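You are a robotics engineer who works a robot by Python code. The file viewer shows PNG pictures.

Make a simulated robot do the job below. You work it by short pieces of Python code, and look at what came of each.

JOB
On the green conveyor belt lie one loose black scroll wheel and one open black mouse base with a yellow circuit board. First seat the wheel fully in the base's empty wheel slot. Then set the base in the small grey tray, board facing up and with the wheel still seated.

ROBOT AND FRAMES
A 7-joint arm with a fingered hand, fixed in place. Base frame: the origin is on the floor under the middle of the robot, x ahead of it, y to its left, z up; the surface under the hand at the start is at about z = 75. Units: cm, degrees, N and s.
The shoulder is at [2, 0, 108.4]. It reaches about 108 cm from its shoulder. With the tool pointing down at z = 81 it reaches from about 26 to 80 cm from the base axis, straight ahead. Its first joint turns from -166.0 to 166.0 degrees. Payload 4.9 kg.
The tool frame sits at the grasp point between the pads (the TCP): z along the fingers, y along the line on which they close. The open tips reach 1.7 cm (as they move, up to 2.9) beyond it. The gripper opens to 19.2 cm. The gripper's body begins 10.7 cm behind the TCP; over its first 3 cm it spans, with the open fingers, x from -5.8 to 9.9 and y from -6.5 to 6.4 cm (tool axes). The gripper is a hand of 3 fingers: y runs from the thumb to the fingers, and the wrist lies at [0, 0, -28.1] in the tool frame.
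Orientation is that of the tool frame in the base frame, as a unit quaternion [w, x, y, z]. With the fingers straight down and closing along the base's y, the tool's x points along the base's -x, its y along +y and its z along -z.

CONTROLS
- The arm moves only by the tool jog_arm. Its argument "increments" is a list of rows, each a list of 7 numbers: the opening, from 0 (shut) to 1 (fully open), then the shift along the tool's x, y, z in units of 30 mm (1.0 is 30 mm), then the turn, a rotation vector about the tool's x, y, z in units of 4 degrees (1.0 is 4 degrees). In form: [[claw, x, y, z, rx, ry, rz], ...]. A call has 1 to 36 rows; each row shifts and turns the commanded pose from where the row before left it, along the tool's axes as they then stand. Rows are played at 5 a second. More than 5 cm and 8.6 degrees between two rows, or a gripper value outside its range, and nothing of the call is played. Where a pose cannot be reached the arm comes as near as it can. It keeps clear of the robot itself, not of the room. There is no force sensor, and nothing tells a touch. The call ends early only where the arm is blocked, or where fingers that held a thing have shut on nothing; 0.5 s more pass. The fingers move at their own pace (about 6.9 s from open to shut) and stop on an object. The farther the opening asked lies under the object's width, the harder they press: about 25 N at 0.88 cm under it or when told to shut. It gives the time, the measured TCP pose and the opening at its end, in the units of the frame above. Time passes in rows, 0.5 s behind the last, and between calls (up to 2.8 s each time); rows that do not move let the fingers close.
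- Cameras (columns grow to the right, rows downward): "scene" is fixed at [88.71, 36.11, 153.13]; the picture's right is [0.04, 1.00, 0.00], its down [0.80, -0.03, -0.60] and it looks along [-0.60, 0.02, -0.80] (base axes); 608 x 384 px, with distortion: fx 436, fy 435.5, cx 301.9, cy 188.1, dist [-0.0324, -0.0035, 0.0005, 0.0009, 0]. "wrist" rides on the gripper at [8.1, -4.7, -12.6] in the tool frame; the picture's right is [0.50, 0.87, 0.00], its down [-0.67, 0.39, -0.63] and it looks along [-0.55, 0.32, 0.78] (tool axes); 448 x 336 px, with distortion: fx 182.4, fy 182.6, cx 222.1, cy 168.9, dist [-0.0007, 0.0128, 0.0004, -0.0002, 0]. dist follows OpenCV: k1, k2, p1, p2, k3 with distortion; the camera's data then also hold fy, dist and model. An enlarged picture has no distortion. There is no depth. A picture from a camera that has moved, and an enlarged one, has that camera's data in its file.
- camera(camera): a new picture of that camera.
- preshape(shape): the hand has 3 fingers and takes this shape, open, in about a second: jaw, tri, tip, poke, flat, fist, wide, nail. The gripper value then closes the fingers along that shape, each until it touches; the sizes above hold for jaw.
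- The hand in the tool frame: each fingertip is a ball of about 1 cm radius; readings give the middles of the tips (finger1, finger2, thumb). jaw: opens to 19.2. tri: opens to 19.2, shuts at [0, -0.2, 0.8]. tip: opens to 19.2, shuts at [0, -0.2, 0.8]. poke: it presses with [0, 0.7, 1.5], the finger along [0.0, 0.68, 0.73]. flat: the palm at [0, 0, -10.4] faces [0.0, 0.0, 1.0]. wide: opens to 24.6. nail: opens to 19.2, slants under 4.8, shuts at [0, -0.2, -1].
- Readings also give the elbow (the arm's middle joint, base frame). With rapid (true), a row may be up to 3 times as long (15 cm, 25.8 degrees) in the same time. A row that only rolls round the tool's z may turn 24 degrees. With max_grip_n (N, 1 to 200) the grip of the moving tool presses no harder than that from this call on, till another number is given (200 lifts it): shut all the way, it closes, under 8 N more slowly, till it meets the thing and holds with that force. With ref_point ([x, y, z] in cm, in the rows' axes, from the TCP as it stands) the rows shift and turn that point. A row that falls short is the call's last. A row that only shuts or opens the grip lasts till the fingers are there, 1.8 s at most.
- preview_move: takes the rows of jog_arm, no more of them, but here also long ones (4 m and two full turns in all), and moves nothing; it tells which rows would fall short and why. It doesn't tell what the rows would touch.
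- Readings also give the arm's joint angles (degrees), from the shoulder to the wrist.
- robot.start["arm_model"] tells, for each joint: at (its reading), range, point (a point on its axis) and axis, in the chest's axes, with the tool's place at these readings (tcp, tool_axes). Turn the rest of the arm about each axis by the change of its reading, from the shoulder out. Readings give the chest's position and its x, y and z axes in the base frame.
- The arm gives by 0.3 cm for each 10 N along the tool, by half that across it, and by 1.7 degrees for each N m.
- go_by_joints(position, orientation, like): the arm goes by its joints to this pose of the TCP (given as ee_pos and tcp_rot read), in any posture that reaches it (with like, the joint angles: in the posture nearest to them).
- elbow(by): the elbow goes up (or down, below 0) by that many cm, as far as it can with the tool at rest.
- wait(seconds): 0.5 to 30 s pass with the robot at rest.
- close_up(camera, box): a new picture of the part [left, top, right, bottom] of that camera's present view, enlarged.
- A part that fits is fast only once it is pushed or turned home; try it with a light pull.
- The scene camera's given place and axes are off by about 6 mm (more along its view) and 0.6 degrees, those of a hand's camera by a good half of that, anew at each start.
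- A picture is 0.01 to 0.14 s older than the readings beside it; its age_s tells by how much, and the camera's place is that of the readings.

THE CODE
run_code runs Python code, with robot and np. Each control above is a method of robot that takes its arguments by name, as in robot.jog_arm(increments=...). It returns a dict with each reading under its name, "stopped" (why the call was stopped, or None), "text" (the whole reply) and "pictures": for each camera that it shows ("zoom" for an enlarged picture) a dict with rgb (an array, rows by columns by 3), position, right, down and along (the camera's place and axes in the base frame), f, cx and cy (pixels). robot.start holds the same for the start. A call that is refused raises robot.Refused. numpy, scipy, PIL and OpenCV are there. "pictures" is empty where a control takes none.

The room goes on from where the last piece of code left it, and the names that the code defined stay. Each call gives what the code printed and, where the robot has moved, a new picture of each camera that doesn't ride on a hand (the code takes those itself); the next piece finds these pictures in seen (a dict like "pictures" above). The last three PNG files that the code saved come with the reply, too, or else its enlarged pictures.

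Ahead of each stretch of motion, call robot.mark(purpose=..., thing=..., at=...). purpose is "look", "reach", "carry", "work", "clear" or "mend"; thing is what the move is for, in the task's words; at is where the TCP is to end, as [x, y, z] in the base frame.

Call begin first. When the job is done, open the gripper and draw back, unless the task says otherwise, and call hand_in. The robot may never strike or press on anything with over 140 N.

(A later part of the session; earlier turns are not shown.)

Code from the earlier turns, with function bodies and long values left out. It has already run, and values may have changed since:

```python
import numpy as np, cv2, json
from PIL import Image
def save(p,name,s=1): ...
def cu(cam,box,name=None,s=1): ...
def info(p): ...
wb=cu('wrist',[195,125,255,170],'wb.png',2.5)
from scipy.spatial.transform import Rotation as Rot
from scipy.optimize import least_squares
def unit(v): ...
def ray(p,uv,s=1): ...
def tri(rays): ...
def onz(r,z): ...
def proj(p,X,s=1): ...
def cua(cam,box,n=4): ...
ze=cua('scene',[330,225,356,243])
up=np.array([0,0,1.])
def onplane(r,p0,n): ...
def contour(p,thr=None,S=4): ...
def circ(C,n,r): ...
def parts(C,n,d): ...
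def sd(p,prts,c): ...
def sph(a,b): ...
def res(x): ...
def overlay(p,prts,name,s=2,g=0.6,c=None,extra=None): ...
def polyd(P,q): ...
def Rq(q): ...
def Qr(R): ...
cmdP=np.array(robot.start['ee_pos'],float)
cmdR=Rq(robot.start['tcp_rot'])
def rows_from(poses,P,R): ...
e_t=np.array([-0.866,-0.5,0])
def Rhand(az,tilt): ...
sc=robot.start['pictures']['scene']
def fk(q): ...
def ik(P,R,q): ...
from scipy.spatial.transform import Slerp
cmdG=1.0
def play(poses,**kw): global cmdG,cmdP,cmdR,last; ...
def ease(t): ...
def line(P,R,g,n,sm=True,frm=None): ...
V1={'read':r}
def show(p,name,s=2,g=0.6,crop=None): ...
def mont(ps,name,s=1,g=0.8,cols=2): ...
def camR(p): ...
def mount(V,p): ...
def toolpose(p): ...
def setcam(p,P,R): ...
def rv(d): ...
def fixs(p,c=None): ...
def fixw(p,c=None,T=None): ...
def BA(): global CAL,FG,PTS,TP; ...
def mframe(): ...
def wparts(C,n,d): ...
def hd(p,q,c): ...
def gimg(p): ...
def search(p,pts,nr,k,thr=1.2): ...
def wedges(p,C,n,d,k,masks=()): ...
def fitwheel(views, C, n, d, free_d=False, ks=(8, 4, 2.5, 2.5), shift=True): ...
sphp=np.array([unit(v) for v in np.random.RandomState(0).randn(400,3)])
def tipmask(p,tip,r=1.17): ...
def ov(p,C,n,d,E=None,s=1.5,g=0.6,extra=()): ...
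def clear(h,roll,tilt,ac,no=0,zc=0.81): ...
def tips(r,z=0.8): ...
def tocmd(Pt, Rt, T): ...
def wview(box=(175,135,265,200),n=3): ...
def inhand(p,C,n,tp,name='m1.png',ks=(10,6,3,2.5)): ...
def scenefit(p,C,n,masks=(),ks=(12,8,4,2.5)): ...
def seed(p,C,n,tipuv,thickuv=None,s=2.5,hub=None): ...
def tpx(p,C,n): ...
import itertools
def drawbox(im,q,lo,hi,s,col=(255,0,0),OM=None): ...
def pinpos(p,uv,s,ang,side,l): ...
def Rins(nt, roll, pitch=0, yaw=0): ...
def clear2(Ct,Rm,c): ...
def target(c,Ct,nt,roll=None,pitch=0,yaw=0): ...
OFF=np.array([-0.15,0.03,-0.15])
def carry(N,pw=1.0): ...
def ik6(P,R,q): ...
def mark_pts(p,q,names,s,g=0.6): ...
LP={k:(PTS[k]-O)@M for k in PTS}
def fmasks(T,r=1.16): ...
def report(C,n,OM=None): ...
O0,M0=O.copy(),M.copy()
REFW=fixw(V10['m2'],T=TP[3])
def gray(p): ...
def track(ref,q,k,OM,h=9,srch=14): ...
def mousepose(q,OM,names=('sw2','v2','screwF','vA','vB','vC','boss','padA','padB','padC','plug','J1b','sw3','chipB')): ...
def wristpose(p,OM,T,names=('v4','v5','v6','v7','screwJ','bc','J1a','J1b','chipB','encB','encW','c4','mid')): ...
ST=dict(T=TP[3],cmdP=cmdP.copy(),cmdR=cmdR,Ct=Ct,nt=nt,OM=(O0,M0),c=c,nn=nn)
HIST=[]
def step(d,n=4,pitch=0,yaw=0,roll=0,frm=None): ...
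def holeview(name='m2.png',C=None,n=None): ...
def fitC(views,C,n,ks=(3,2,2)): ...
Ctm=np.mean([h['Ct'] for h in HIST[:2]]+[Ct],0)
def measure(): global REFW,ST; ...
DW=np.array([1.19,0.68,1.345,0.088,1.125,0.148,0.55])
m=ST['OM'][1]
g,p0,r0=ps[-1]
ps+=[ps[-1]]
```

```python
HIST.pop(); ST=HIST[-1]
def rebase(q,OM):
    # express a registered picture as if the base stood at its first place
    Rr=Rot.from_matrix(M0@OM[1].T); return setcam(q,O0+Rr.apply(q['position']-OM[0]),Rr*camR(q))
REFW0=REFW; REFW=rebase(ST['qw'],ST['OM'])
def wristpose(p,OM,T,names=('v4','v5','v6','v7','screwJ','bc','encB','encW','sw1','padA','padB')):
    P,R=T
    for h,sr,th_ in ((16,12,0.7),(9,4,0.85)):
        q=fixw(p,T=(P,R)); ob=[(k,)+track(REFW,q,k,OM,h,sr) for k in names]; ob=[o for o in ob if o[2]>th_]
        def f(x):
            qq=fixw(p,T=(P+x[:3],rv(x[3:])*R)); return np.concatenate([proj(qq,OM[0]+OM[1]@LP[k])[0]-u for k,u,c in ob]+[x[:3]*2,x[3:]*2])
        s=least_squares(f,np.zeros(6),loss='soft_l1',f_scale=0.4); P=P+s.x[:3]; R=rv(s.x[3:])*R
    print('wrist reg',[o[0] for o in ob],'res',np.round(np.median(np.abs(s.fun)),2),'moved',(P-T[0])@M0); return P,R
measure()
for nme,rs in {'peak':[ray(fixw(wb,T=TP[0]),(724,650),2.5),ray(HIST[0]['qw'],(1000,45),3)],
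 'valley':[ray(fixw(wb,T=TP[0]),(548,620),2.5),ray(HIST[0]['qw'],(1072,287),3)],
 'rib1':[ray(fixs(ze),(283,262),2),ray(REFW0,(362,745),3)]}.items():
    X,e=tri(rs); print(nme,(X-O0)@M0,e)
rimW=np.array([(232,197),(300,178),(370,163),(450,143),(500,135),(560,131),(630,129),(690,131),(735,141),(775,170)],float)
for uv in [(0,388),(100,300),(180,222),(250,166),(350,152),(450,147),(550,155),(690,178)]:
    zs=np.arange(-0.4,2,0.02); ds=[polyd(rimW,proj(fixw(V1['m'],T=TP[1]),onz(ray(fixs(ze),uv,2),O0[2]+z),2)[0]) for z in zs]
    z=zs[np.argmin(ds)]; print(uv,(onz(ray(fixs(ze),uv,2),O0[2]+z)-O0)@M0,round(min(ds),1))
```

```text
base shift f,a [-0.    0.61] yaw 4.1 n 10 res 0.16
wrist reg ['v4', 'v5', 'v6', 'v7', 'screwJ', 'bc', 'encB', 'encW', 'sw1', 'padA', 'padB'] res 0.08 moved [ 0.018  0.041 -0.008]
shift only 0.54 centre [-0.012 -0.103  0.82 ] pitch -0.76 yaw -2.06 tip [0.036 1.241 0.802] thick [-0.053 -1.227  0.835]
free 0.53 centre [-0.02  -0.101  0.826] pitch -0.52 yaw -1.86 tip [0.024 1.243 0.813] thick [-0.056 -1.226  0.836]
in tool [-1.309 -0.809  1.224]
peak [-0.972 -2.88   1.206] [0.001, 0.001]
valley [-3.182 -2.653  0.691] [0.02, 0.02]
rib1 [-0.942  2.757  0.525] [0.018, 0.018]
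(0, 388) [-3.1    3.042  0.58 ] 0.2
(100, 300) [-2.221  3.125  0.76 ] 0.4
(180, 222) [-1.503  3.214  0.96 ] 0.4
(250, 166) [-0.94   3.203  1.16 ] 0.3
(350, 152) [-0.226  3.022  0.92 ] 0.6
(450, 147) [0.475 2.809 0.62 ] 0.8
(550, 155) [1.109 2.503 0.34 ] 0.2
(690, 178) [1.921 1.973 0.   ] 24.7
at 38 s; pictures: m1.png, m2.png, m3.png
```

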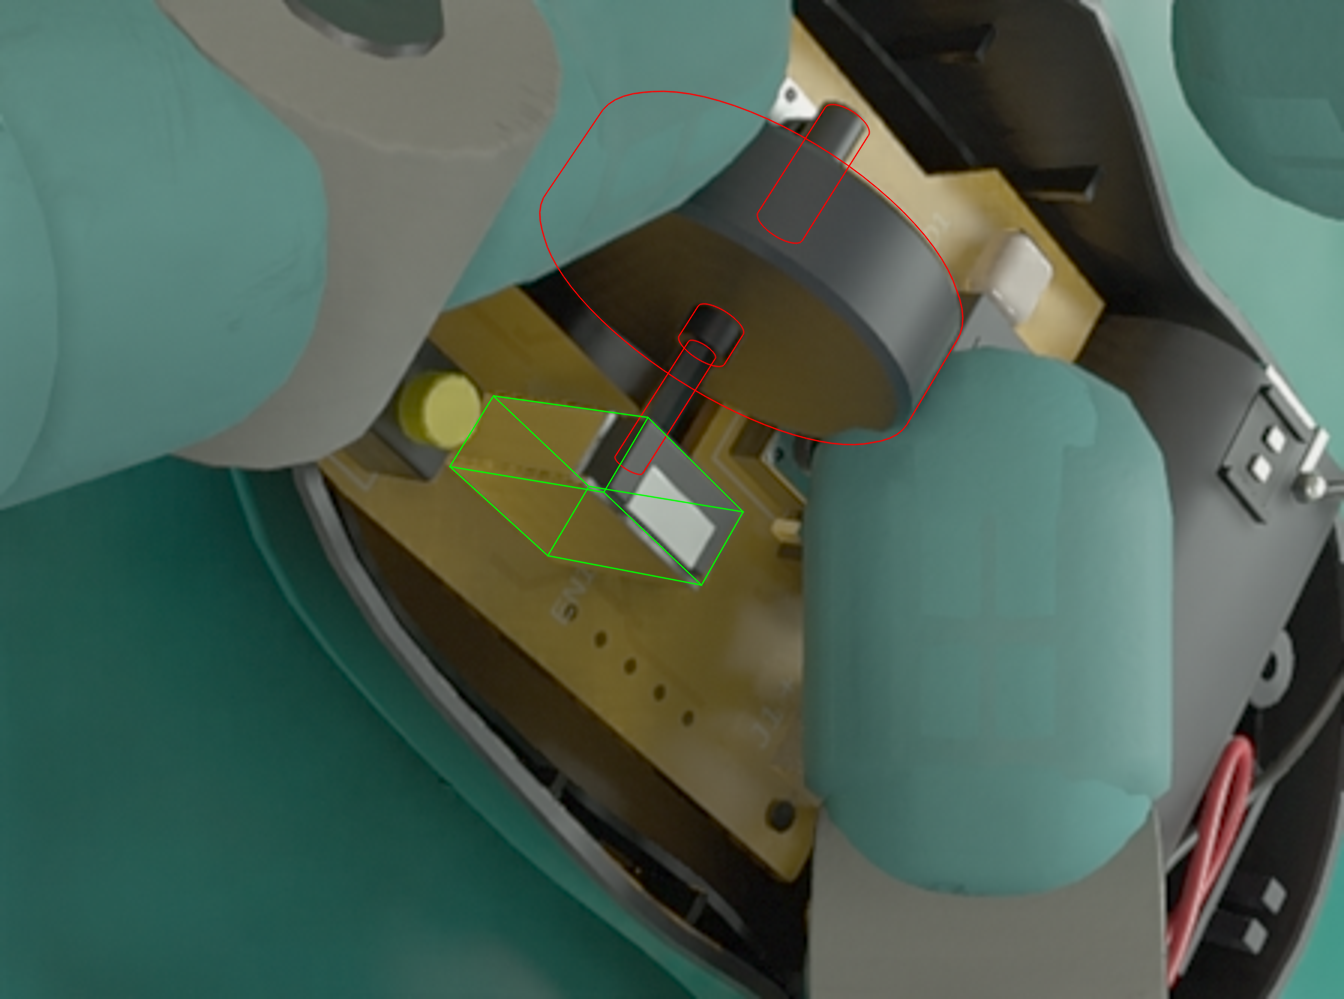

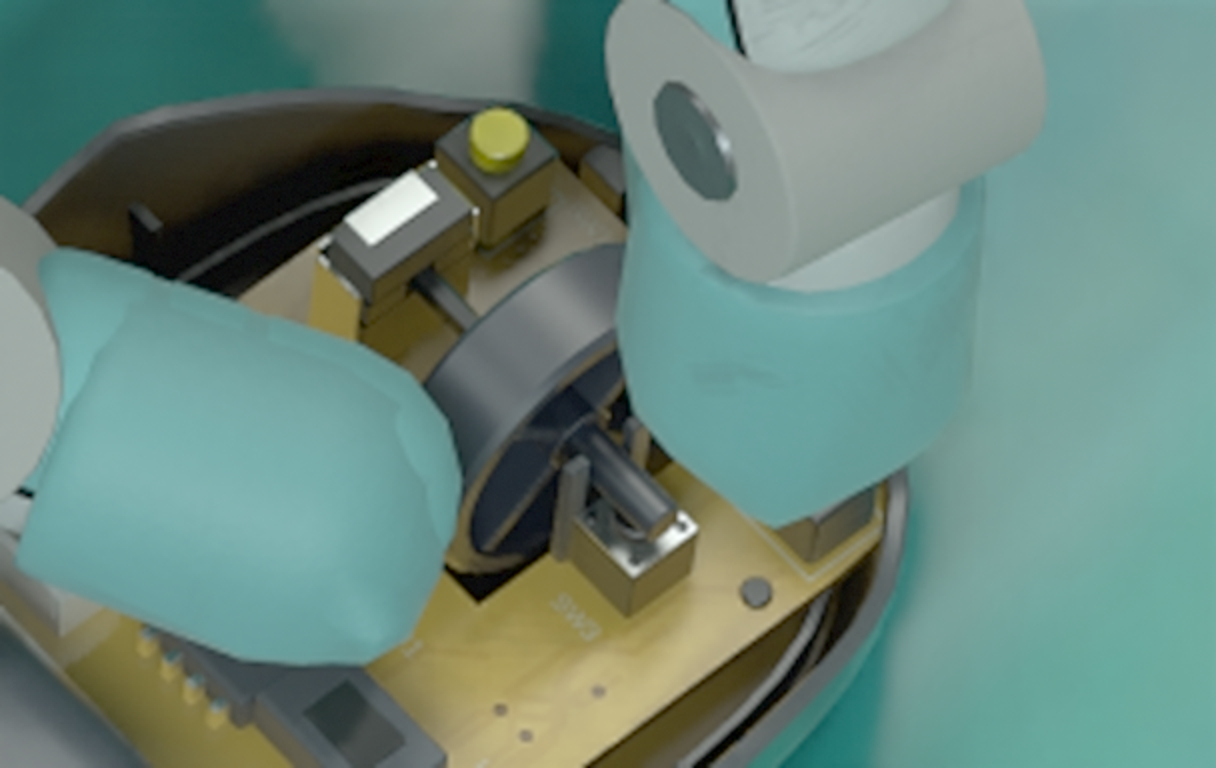

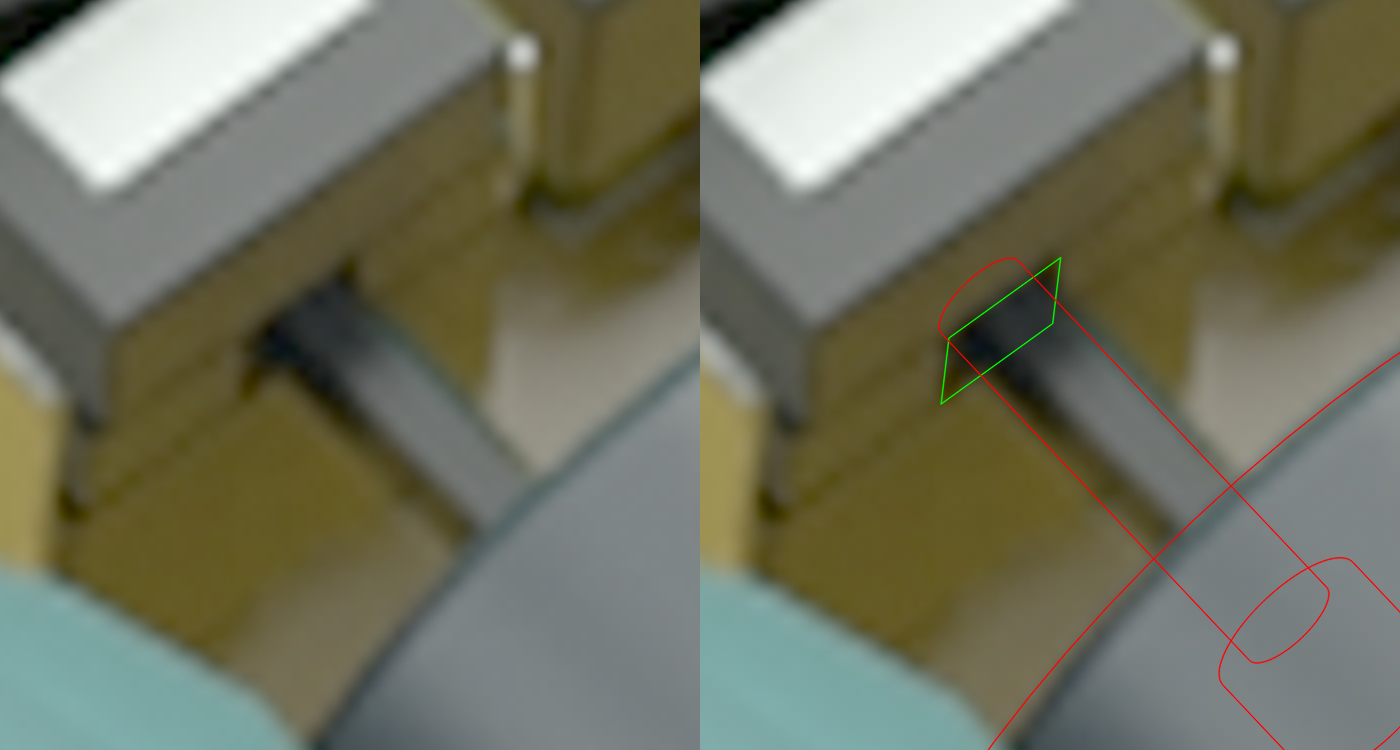

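```python
m=ST['OM'][1]
ps=step([0.02,0.0,-0.10],3,yaw=2.6); g,p0,r0=ps[-1]
for i in range(1,5): ps.append((g,p0+m@np.array([0,0.065*i,-0.008*i]),r0))
ps+=[ps[-1]]
robot.mark(purpose='work',thing='black scroll wheel',at=np.round(ps[-1][1]+OFF,2).tolist())
r=play(ps,max_grip_n=3); measure()
```

```text
clock: 39.9
ee_pos: [42.95, 45.5, 78.34]
tcp_rot: [0.017, 0.749, 0.477, 0.46]
finger_gap: 2.77
shape: jaw
fingertips: [[1.86, 0.91, 0.6], [-1.76, 1.22, 0.76], [0.0, -2.16, 0.66]]
joint angles: [-64.6, 29.0, 18.0, 110.6, 48.8, -37.9, 34.8]
elbow: [12.59, 22.06, 133.32]
joints allow a turn about the tool's z of: [140.0, -200.0]
chest position: [0.11, -0.12, 108.63]
chest axes: [[1.0, 0.0004, -0.001], [-0.0004, 1.0, 0.001], [0.001, -0.001, 1.0]]
stopped None | meas-cmd [-0.259  0.227 -0.056] [ 0.093 -0.035  0.233]
base shift f,a [0.09  0.739] yaw 5.82 n 10 res 0.12
wrist reg ['v5', 'v6', 'v7', 'screwJ', 'bc', 'encW', 'sw1', 'padA', 'padB'] res 0.09 moved [ 0.105 -0.101  0.081]
shift only 0.54 centre [ 0.007 -0.07   0.839] pitch -1.05 yaw -0.81 tip [0.026 1.275 0.815] thick [-0.008 -1.194  0.86 ]
free 0.24 centre [ 0.017 -0.067  0.848] pitch -1.45 yaw -0.11 tip [0.02  1.277 0.814] thick [ 0.015 -1.192  0.877]
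in tool [-1.274 -0.772  1.173]
at 40 s; pictures: scene, m1.png, m2.png, m3.png
```

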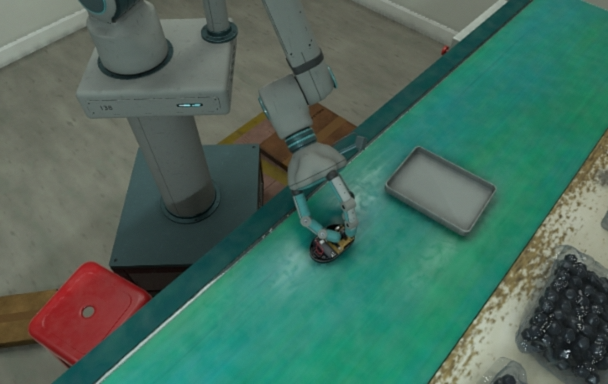

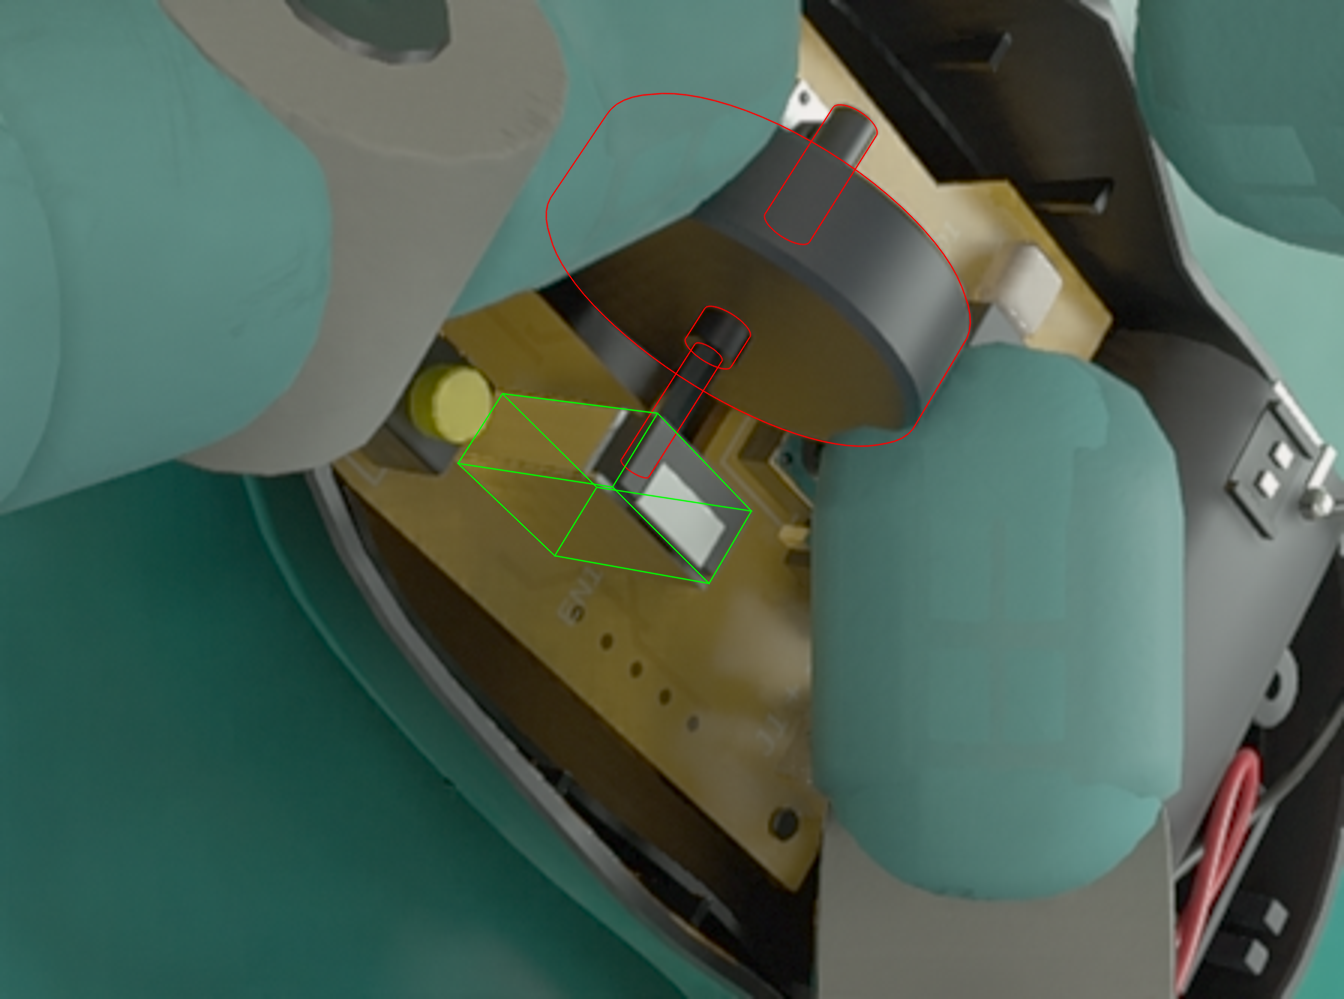

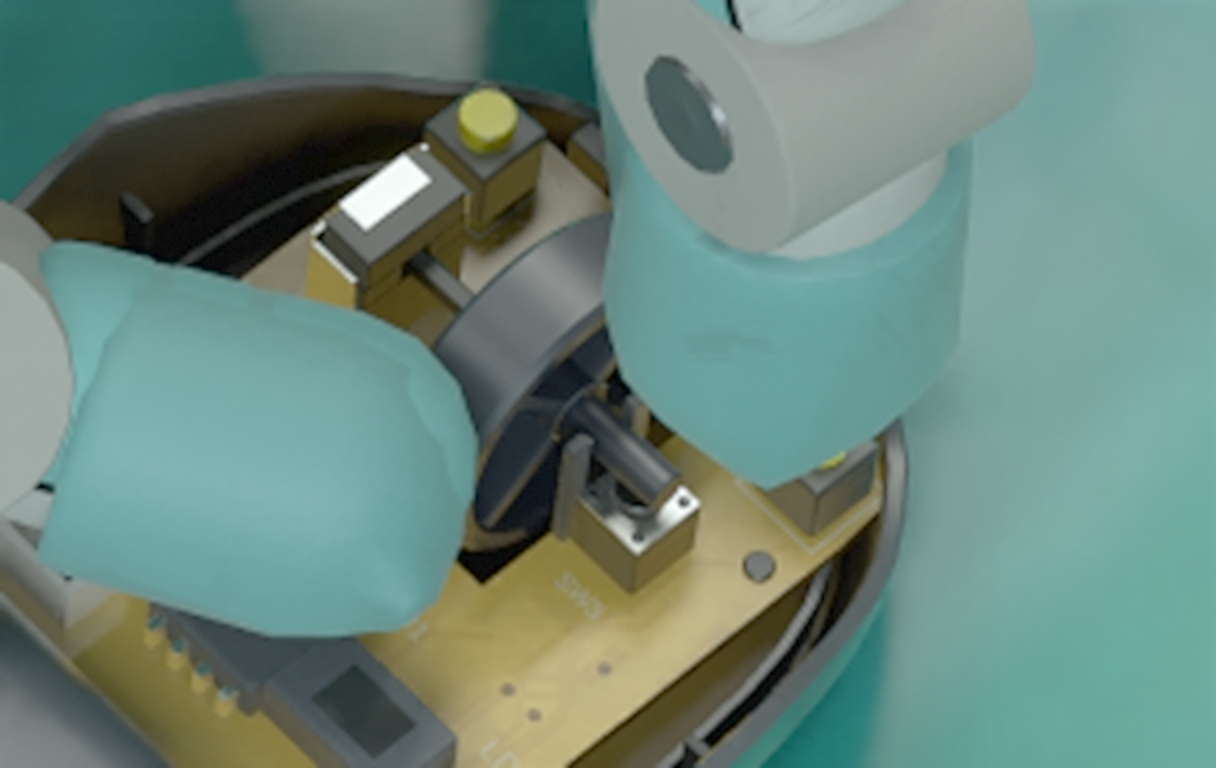

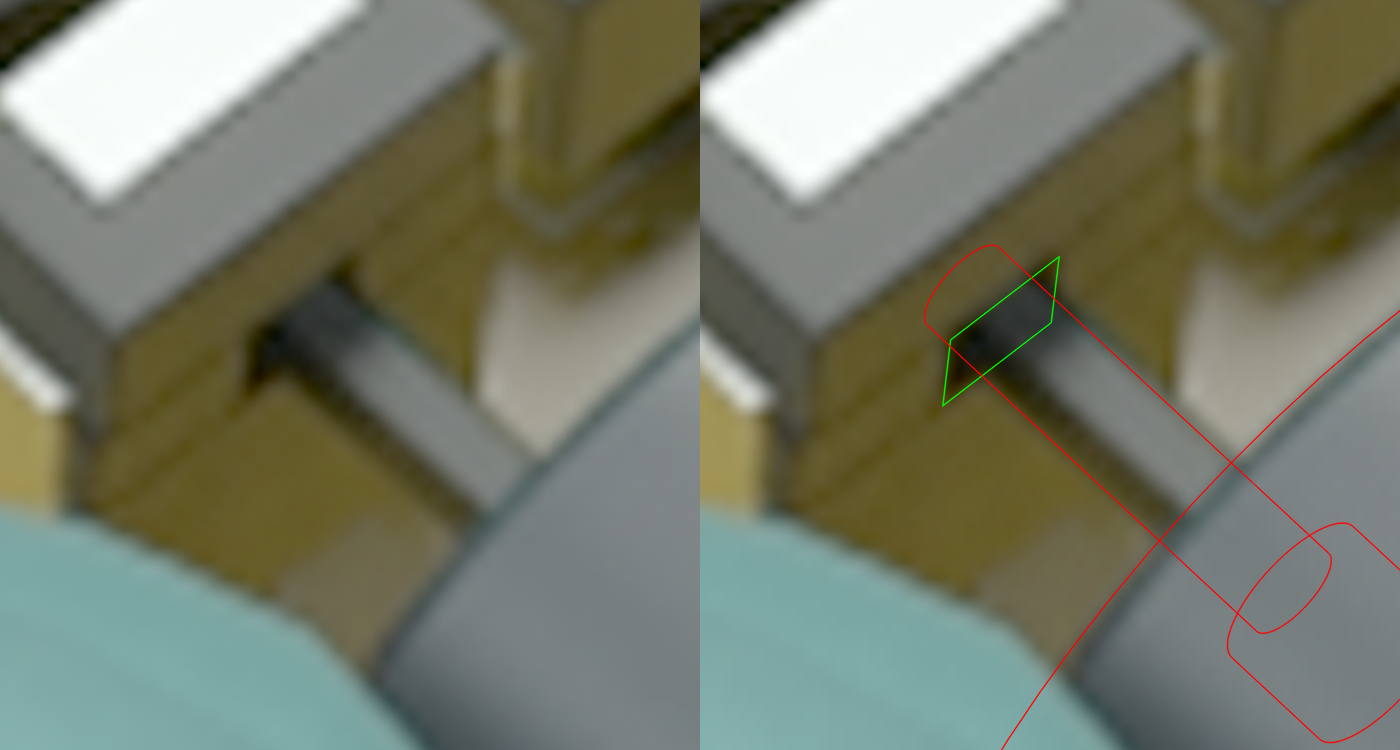

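```python
m=ST['OM'][1]
ps=step([-0.02,0.0,-0.04],2); ps+=[ps[-1]]*3
robot.mark(purpose='work',thing='black scroll wheel',at=np.round(ps[-1][1]+OFF,2).tolist())
r=play(ps); measure()
for h in HIST: 
    W=h['OM'][0]+h['OM'][1]@h['c']; print((W-O0)@M0,(h['cmdP']+h['cmdR'].apply(Ctm)-O0)@M0,(W-h['cmdP']-h['cmdR'].apply(Ctm))@M0)
```

```text
clock: 41.0
ee_pos: [42.94, 45.35, 78.36]
tcp_rot: [0.018, 0.749, 0.476, 0.46]
finger_gap: 2.77
shape: jaw
fingertips: [[1.86, 0.91, 0.6], [-1.85, 1.25, 0.66], [0.0, -2.16, 0.66]]
joint angles: [-64.6, 28.9, 18.0, 110.7, 48.7, -37.9, 34.8]
elbow: [12.65, 22.37, 133.75]
joints allow a turn about the tool's z of: [140.0, -200.0]
chest position: [0.11, -0.12, 108.63]
chest axes: [[1.0, 0.0004, -0.001], [-0.0004, 1.0, 0.001], [0.001, -0.001, 1.0]]
stopped None | meas-cmd [-0.281  0.093  0.004] [ 0.059 -0.092  0.095]
base shift f,a [0.009 0.81 ] yaw 5.96 n 9 res 0.09
wrist reg ['v5', 'v6', 'v7', 'screwJ', 'bc', 'encW', 'sw1', 'padA', 'padB'] res 0.11 moved [-0.083  0.07   0.015]
shift only 0.47 centre [ 0.01  -0.055  0.831] pitch -1.04 yaw -0.9 tip [0.031 1.29  0.807] thick [-0.008 -1.179  0.851]
free 0.36 centre [ 0.015 -0.052  0.836] pitch -1.1 yaw -0.52 tip [0.027 1.292 0.81 ] thick [ 0.004 -1.177  0.858]
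in tool [-1.257 -0.794  1.148]
[ 0.126 -0.221  1.65 ] [ 0.051 -0.369  1.693] [ 0.075  0.148 -0.043]
[-0.025 -0.161  1.323] [-0.07  -0.357  1.443] [ 0.045  0.196 -0.12 ]
[ 0.006 -0.213  0.88 ] [-0.045 -0.395  0.98 ] [ 0.051  0.181 -0.1  ]
[-0.072 -0.165  0.849] [-0.047 -0.374  0.946] [-0.025  0.208 -0.097]
[ 0.008 -0.163  0.854] [ 0.053 -0.373  0.956] [-0.046  0.211 -0.102]
[-0.036  0.009  0.806] [ 0.042 -0.174  0.953] [-0.078  0.183 -0.147]
[0.001 0.285 0.827] [0.039 0.126 0.978] [-0.038  0.158 -0.151]
[-0.005  0.506  0.82 ] [0.044 0.305 0.963] [-0.049  0.201 -0.142]
[0.104 0.67  0.839] [0.042 0.569 0.831] [0.062 0.102 0.008]
[0.025 0.756 0.831] [0.022 0.566 0.791] [0.003 0.19  0.04 ]
at 42 s; pictures: scene, m1.png, m2.png, m3.png
```

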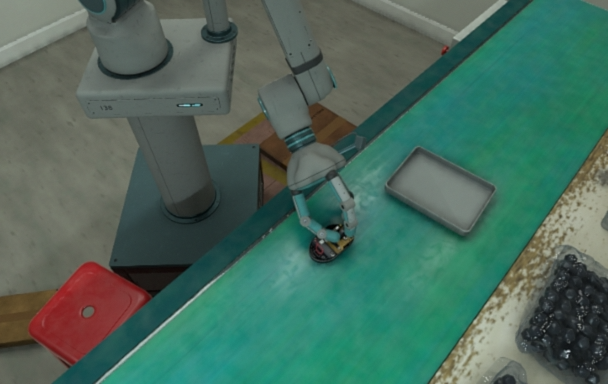

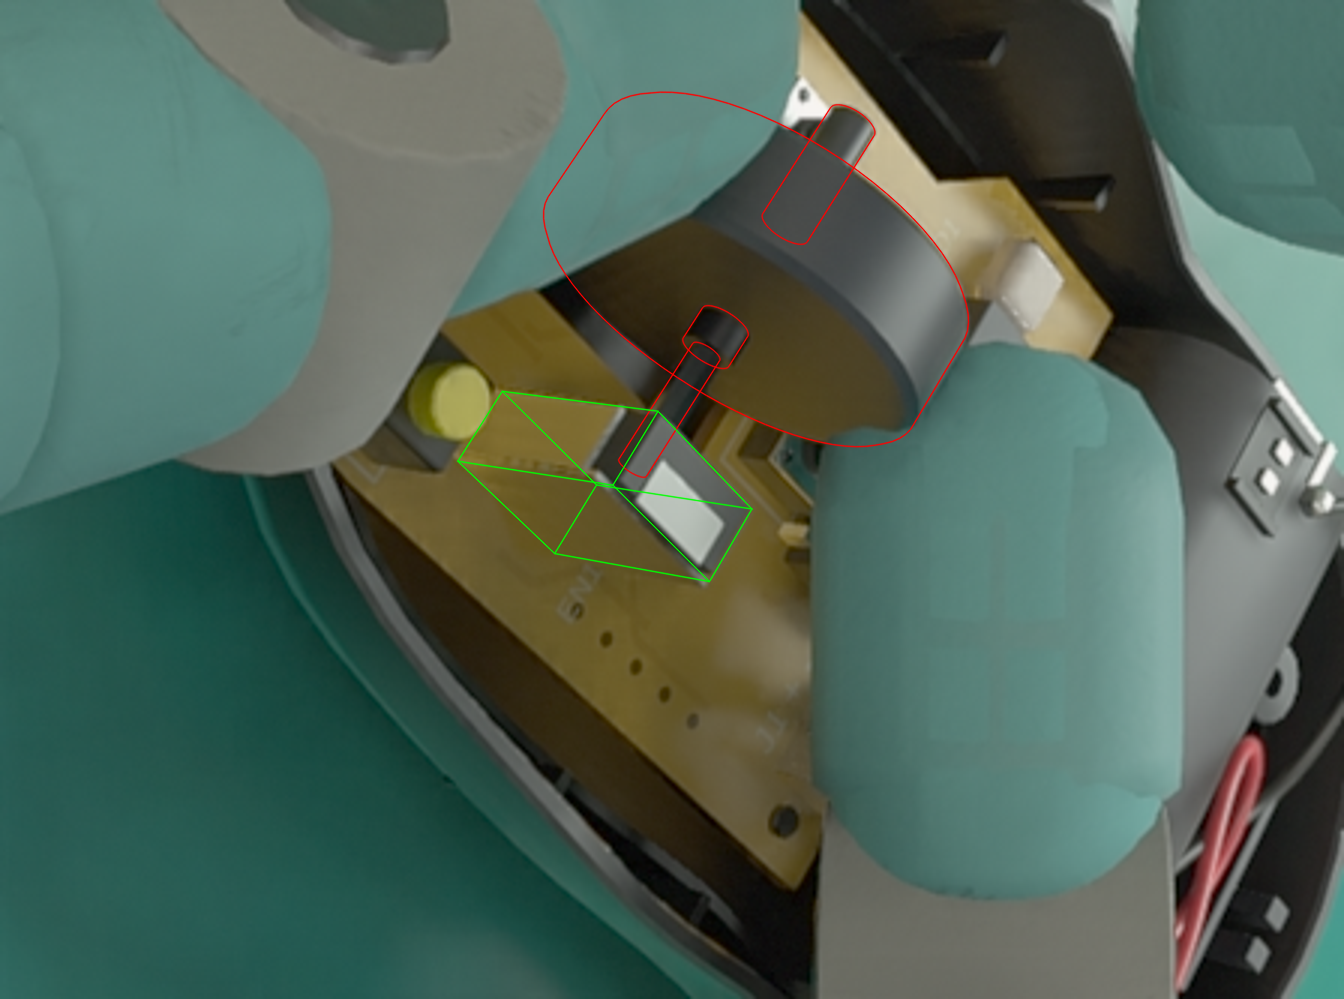

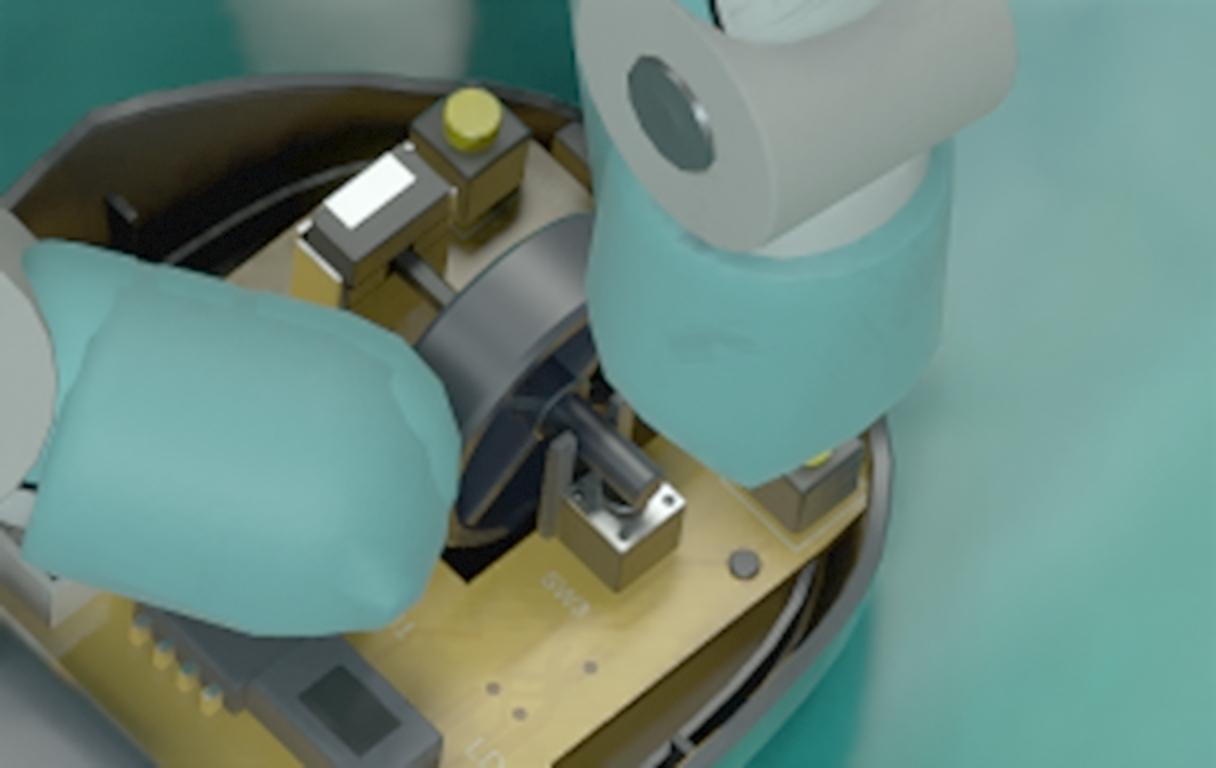

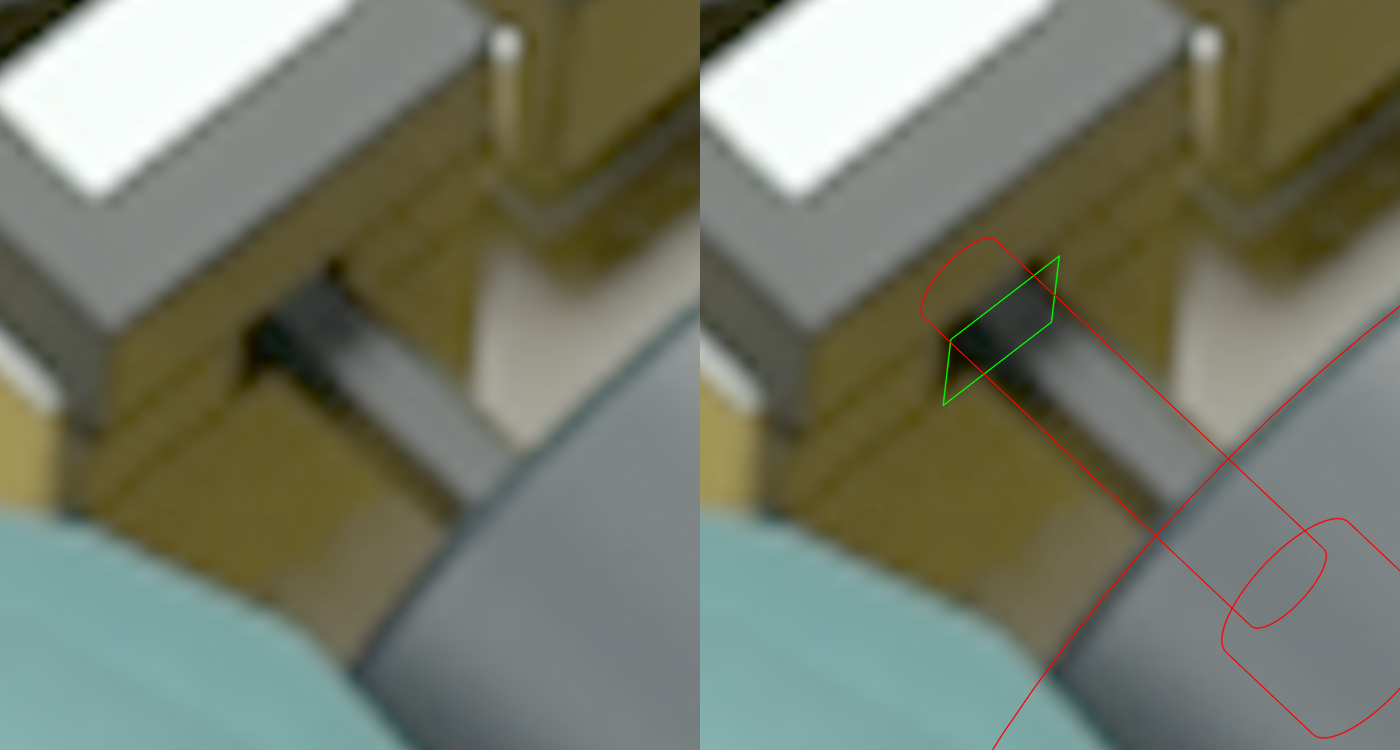

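```python
m=ST['OM'][1]; p0=cmdP.copy(); r0=cmdR
ps=[(0.165,p0+m@np.array([0,0,0.04]),r0),(0.17,p0+m@np.array([0,-0.02,0.09]),r0),(0.175,p0+m@np.array([0,-0.06,0.15]),r0),(0.19,p0+m@np.array([0,-0.13,0.3]),r0),(0.205,p0+m@np.array([0,-0.18,0.7]),r0),(0.22,p0+m@np.array([0,-0.2,1.4]),r0),(0.235,p0+m@np.array([0,-0.2,2.1]),r0),(0.24,p0+m@np.array([0,-0.2,2.4]),r0)]
robot.mark(purpose='clear',thing='black scroll wheel',at=np.round(ps[-1][1]+OFF,2).tolist())
r=play(ps)
def fmasks(T,r=1.16):
    P,R=T; rr=np.mean(np.linalg.norm(np.array(last['fingertips'])[:,:2],axis=1)); tp=tips(rr,0.76)
    return [P+R.apply(np.vstack([a+r*sphp,a+np.r_[unit(a[:2])*o,-z]+1.25*sphp])) for a,o,z in ((tp[0],2,1.9),(tp[1],2,1.9),(tp[2],1.35,2.4))]
def measure2(Tguess=None,wr=True,ks=(5,3,2,2)):
    # the wheel is taken to lie in the base
    global ST,REFW
    u=proj(fixs(sc),ST['OM'][0]+ST['OM'][1]@[-2.5,0,0.5])[0]; pm=cua('scene',[u[0]-28,u[1]-23,u[0]+28,u[1]+23],4)
    OM=mousepose(fixs(pm),ST['OM'],('sw1','sw2','encW','screwF','v1','v2','v4','v5','v6','v7','vA','vB','vC','boss','padA','padB','padC','plug'))
    u=proj(fixs(sc),OM[0]+[0,0,0.8])[0]; qs=fixs(cua('scene',[u[0]-15,u[1]-12,u[0]+15,u[1]+12],6))
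    w=robot.camera(camera='wrist')['pictures']['wrist']; dR=cmdR*ST['cmdR'].inv(); T=Tguess or (ST['T'][0]+cmdP-ST['cmdP'],dR*ST['T'][1])
    u=proj(fixw(w,T=T),OM[0]+OM[1]@[-0.6,0.6,0.6])[0]; pw=cua('wrist',[u[0]-30,u[1]-30,u[0]+30,u[1]+30],5)
    if wr: T=wristpose(pw,OM,T)
    qw=fixw(pw,T=T); mk=fmasks(T); bx=lambda z:OM[0]+np.array(list(itertools.product([-.5,.5],[1.17,1.72],[z,1.32])))@OM[1].T
    vs=[(qw,mk+[bx(0.6)]),(qs,mk+[bx(0.85)])]; C0=OM[0]+OM[1]@ST['c']; n0=OM[1]@ST['nn']
    C,Es,e=fitC(vs,C0,n0,ks); C,n,_,_,Es,e=fitwheel(vs,C,n0,DW,ks=(3,2,2),shift=False); print('free',round(e,2),end=' '); c,nn=report(C,n,OM)
    ST=dict(T=T,cmdP=cmdP.copy(),cmdR=cmdR,OM=OM,c=c,nn=nn,qw=qw,qs=qs,pm=pm,pw=pw); HIST.append(ST)
    im=np.array(ov(qw,C,n,DW,None,3)).copy(); drawbox(im,qw,[-.45,1.172,0],[.45,1.65,1.285],3,(0,255,0),OM); Image.fromarray(im).save('m1.png')
    show(qs,'m2.png',2,0.55); ov(qs,C,n,DW,Es[1],2).save('m3.png')
measure2()
```

```text
clock: 43.8
ee_pos: [43.1, 45.38, 80.48]
tcp_rot: [0.017, 0.749, 0.477, 0.46]
finger_gap: 4.76
shape: jaw
fingertips: [[2.73, 1.64, 0.66], [-2.87, 1.65, 0.76], [-0.06, -3.27, 0.65]]
joint angles: [-64.2, 26.0, 16.5, 112.2, 51.2, -35.9, 31.4]
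elbow: [12.15, 20.95, 135.39]
joints allow a turn about the tool's z of: [180.0, -200.0]
chest position: [0.12, -0.12, 108.63]
chest axes: [[1.0, 0.0004, -0.001], [-0.0004, 1.0, 0.001], [0.001, -0.001, 1.0]]
stopped None | meas-cmd [-0.277 -0.002 -0.276] [ 0.093 -0.035  0.233]
base shift f,a [-0.091  0.875] yaw 7.06 n 11 res 0.1
wrist reg ['v5', 'v6', 'screwJ', 'encW', 'sw1', 'padA', 'padB'] res 0.06 moved [ 0.054  0.044 -0.099]
free 0.57 centre [ 0.034 -0.164  0.819] pitch -1.5 yaw -0.79 tip [0.052 1.18  0.784] thick [ 0.018 -1.289  0.849]
at 44 s; pictures: scene, m1.png, m2.png, m3.png
```

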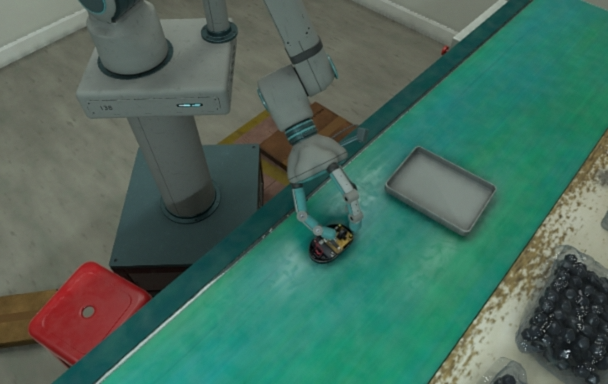

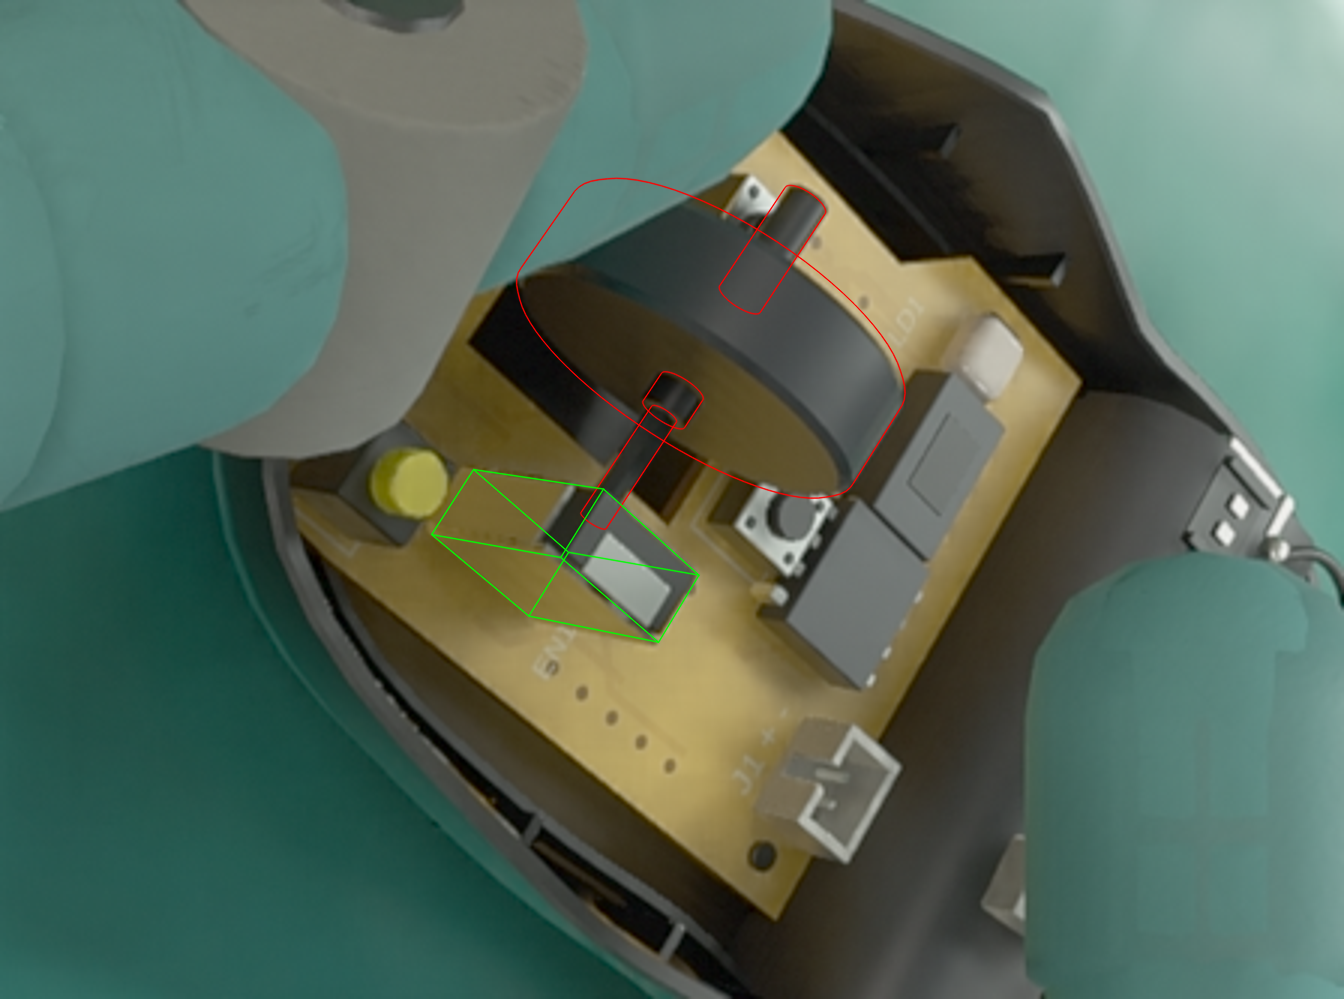

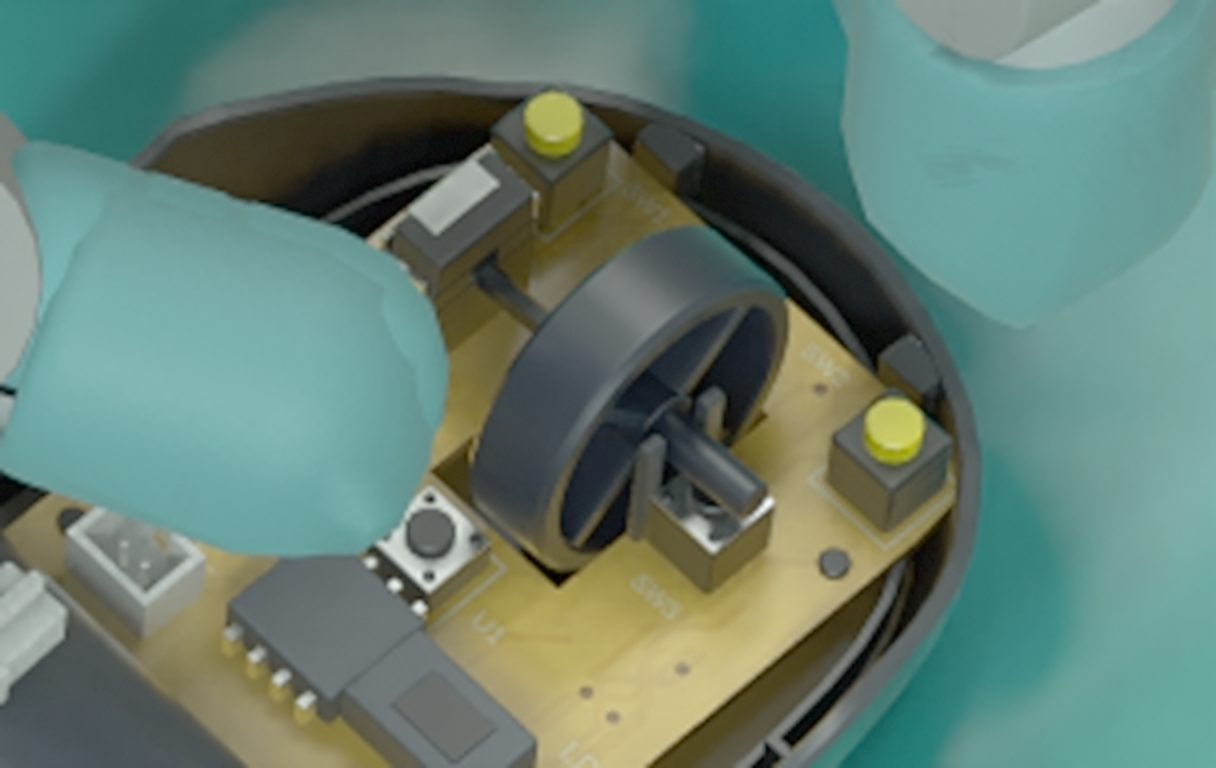

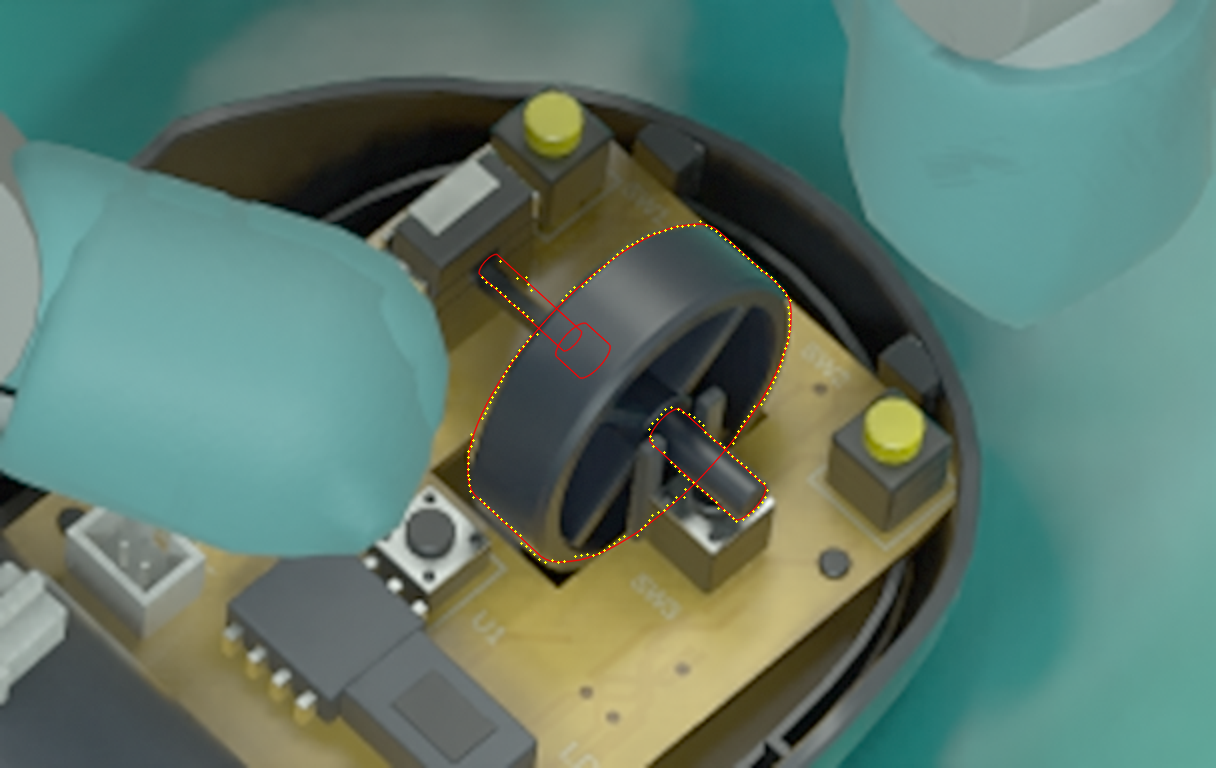

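```python
holeview('m1.png',ST['OM'][0]+ST['OM'][1]@ST['c'],ST['OM'][1]@ST['nn'])
def pinchpose(A,B,OM):
    o,m=OM; A=np.array(A);B=np.array(B); l=unit(B-A); e=unit(np.cross(up,l)); zt=-unit(up-l*l[2]); r=np.linalg.norm(B-A)/np.sqrt(3)
    R=Rot.from_matrix(m@np.stack([l,e,zt],1)@np.stack([[0.5,-0.866025,0],[-0.866025,-0.5,0],[0,0,1]],0))
    return o+m@(A+B)/2-R.apply(e_t*r/2+[0,0,0.74]),R,r
cc=ST['c']; Pp,Rp,rp=pinchpose([0.0,cc[1]-0.31-0.83,2.45],[-0.55,4.1,0.7],ST['OM']); print(Pp,rp)
def balls(P,R,r,OM=None):
    o,m=OM or ST['OM']; return np.array([(P+R.apply(t)-o)@m for t in tips(r,0.74)])
print(balls(Pp,Rp,rp),balls(Pp,Rp,rp+0.45),balls(*ST['T'],3.3),sep='\n')
def swtw(R):
    b=R.apply([0,0,-1]); c=np.cross(up,b); sw=Rot.from_rotvec(c/max(np.linalg.norm(c),1e-9)*np.arccos(np.clip(b[2],-1,1))); tw=sw.inv()*R; return tw,(tw.inv()*R).as_rotvec(),sw.as_rotvec()
def rinterp(R0,R1,k,mode):
    t0,l0,s0=swtw(R0); t1,l1,s1=swtw(R1); t=Slerp([0,1],Rot.concatenate([t0,t1]))(k)
    if mode==0: return t*Rot.from_rotvec(l0*(1-k)+l1*k)
    if mode==1: return Rot.from_rotvec(s0*(1-k)+s1*k)*t
    return Slerp([0,1],Rot.concatenate([R0,R1]))(k)
Pc=Pp+(cmdP-ST['T'][0]); print('off',ST['T'][0]-cmdP)
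def path2(mode,N=26,hz=1.3):
    out=[]; g1=(2*(rp+0.5-0.97))/19.2; B=[cmdP,cmdP+[0,0,1.0],Pc+[0,0,5.0],Pc+[0,0,hz]]
    for t in np.linspace(0,1,N+1)[1:]:
        s=ease(t); W=(1-s)**3*B[0]+3*s*(1-s)**2*B[1]+3*s*s*(1-s)*B[2]+s**3*B[3]
        out.append((cmdG+(g1-cmdG)*min(1,3*t),W,rinterp(cmdR,Rp,ease(min(1,t/0.92)),mode)))
    return out
for mode in (0,1,2):
    ps=path2(mode); q=last['joint angles']; Q=[]
    for g,p,r_ in ps: q=ik6(p,r_,q); Q.append(q)
    Q=np.array(Q); rows=np.array(rows_from(ps,cmdP,cmdR))
    print(mode,'end',Q[-1],'maxstep',np.abs(np.diff(Q,axis=0)).max(0),'row',3*np.linalg.norm(rows[:,1:4],axis=1).max(),4*np.linalg.norm(rows[:,4:],axis=1).max())
    bl=np.array([balls(p-cmdP+ST['T'][0],r_,3.6) for g,p,r_ in ps]); print(' to wheel',np.linalg.norm(bl-cc,axis=2).min(),'z',np.round(bl[:,:,2].min(1),1))
    print(robot.preview_move(increments=rows.tolist())['text'])
```

```text
[40.829 44.884 77.962] 3.2949913584792943
[[ 4.642  1.898  1.575]
 [-0.    -1.304  2.45 ]
 [-0.55   4.1    0.7  ]]
[[ 5.09   1.944  1.575]
 [-0.186 -1.696  2.57 ]
 [-0.811  4.446  0.581]]
[[ 0.064 -2.718  7.277]
 [-2.682  0.487  3.423]
 [ 2.979 -0.211  3.048]]
off [-0.29  -0.071 -0.067]
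0 end [ -41.914   22.236   16.5    103.657 -176.375  -19.834  143.047] maxstep [ 4.789  1.166  0.     3.535 33.615  4.512 23.263] row 0.3069180984268739 6.748819239285301
 to wheel 3.3272807486149176 z [2.9 3.  3.  3.1 3.2 3.3 3.4 3.6 3.7 3.8 3.9 4.  4.  4.  4.  3.9 3.8 3.6 3.3 3.1 2.8 2.5 2.3 2.1 2.  1.9]
every row is in reach
fingertips at the last pose, as now bent (base frame): [[38.8, 47.4, 78.5], [44.3, 46.0, 79.3], [40.4, 42.1, 77.7]]
1 end [ -41.914   22.236   16.5    103.657  183.625  -19.834 -216.953] maxstep [ 2.685  0.844  0.     1.145 15.684  3.053 23.797] row 0.3069180984268739 6.610731818290336
 to wheel 3.3272807486149176 z [2.9 2.9 2.9 2.9 2.8 2.9 2.9 3.  3.  3.1 3.2 3.4 3.4 3.5 3.6 3.5 3.5 3.4 3.2 3.  2.8 2.5 2.3 2.1 2.  1.9]
would fall short: row 17, 18, 19, 20, 21 (row 17: joint 5, 7 at its end (1 is at the shoulder); short by 0.2 cm and 3.0 degrees; another posture of the arm reaches the last pose)
fingertips at the last pose, as now bent (base frame): [[38.8, 47.4, 78.5], [44.3, 46.1, 79.3], [40.4, 42.1, 77.7]]
2 end [ 7518.1    2653.763    16.5   -1535.847 -1978.709 -6947.771  -573.16 ] maxstep [8292.261 3366.803    0.    2015.713 3890.996 4309.312 4050.986] row 0.30691809842687384 6.4935080615903225
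 to wheel 3.3272807486149176 z [2.9 2.9 2.9 2.9 2.9 3.  3.  3.1 3.1 3.2 3.3 3.4 3.4 3.5 3.5 3.4 3.4 3.3 3.1 2.9 2.7 2.5 2.3 2.1 2.  1.9]
would fall short: row 13, 14, 15, 16, 17, 18, 19, 20 (row 13: the arm can't take that pose from this posture; short by 0.1 cm and 4.0 degrees; another posture of the arm reaches the last pose)
fingertips at the last pose, as now bent (base frame): [[38.8, 47.4, 78.5], [44.3, 46.1, 79.3], [40.4, 42.1, 77.6]]
at 44 s; pictures: scene, m1.png
```

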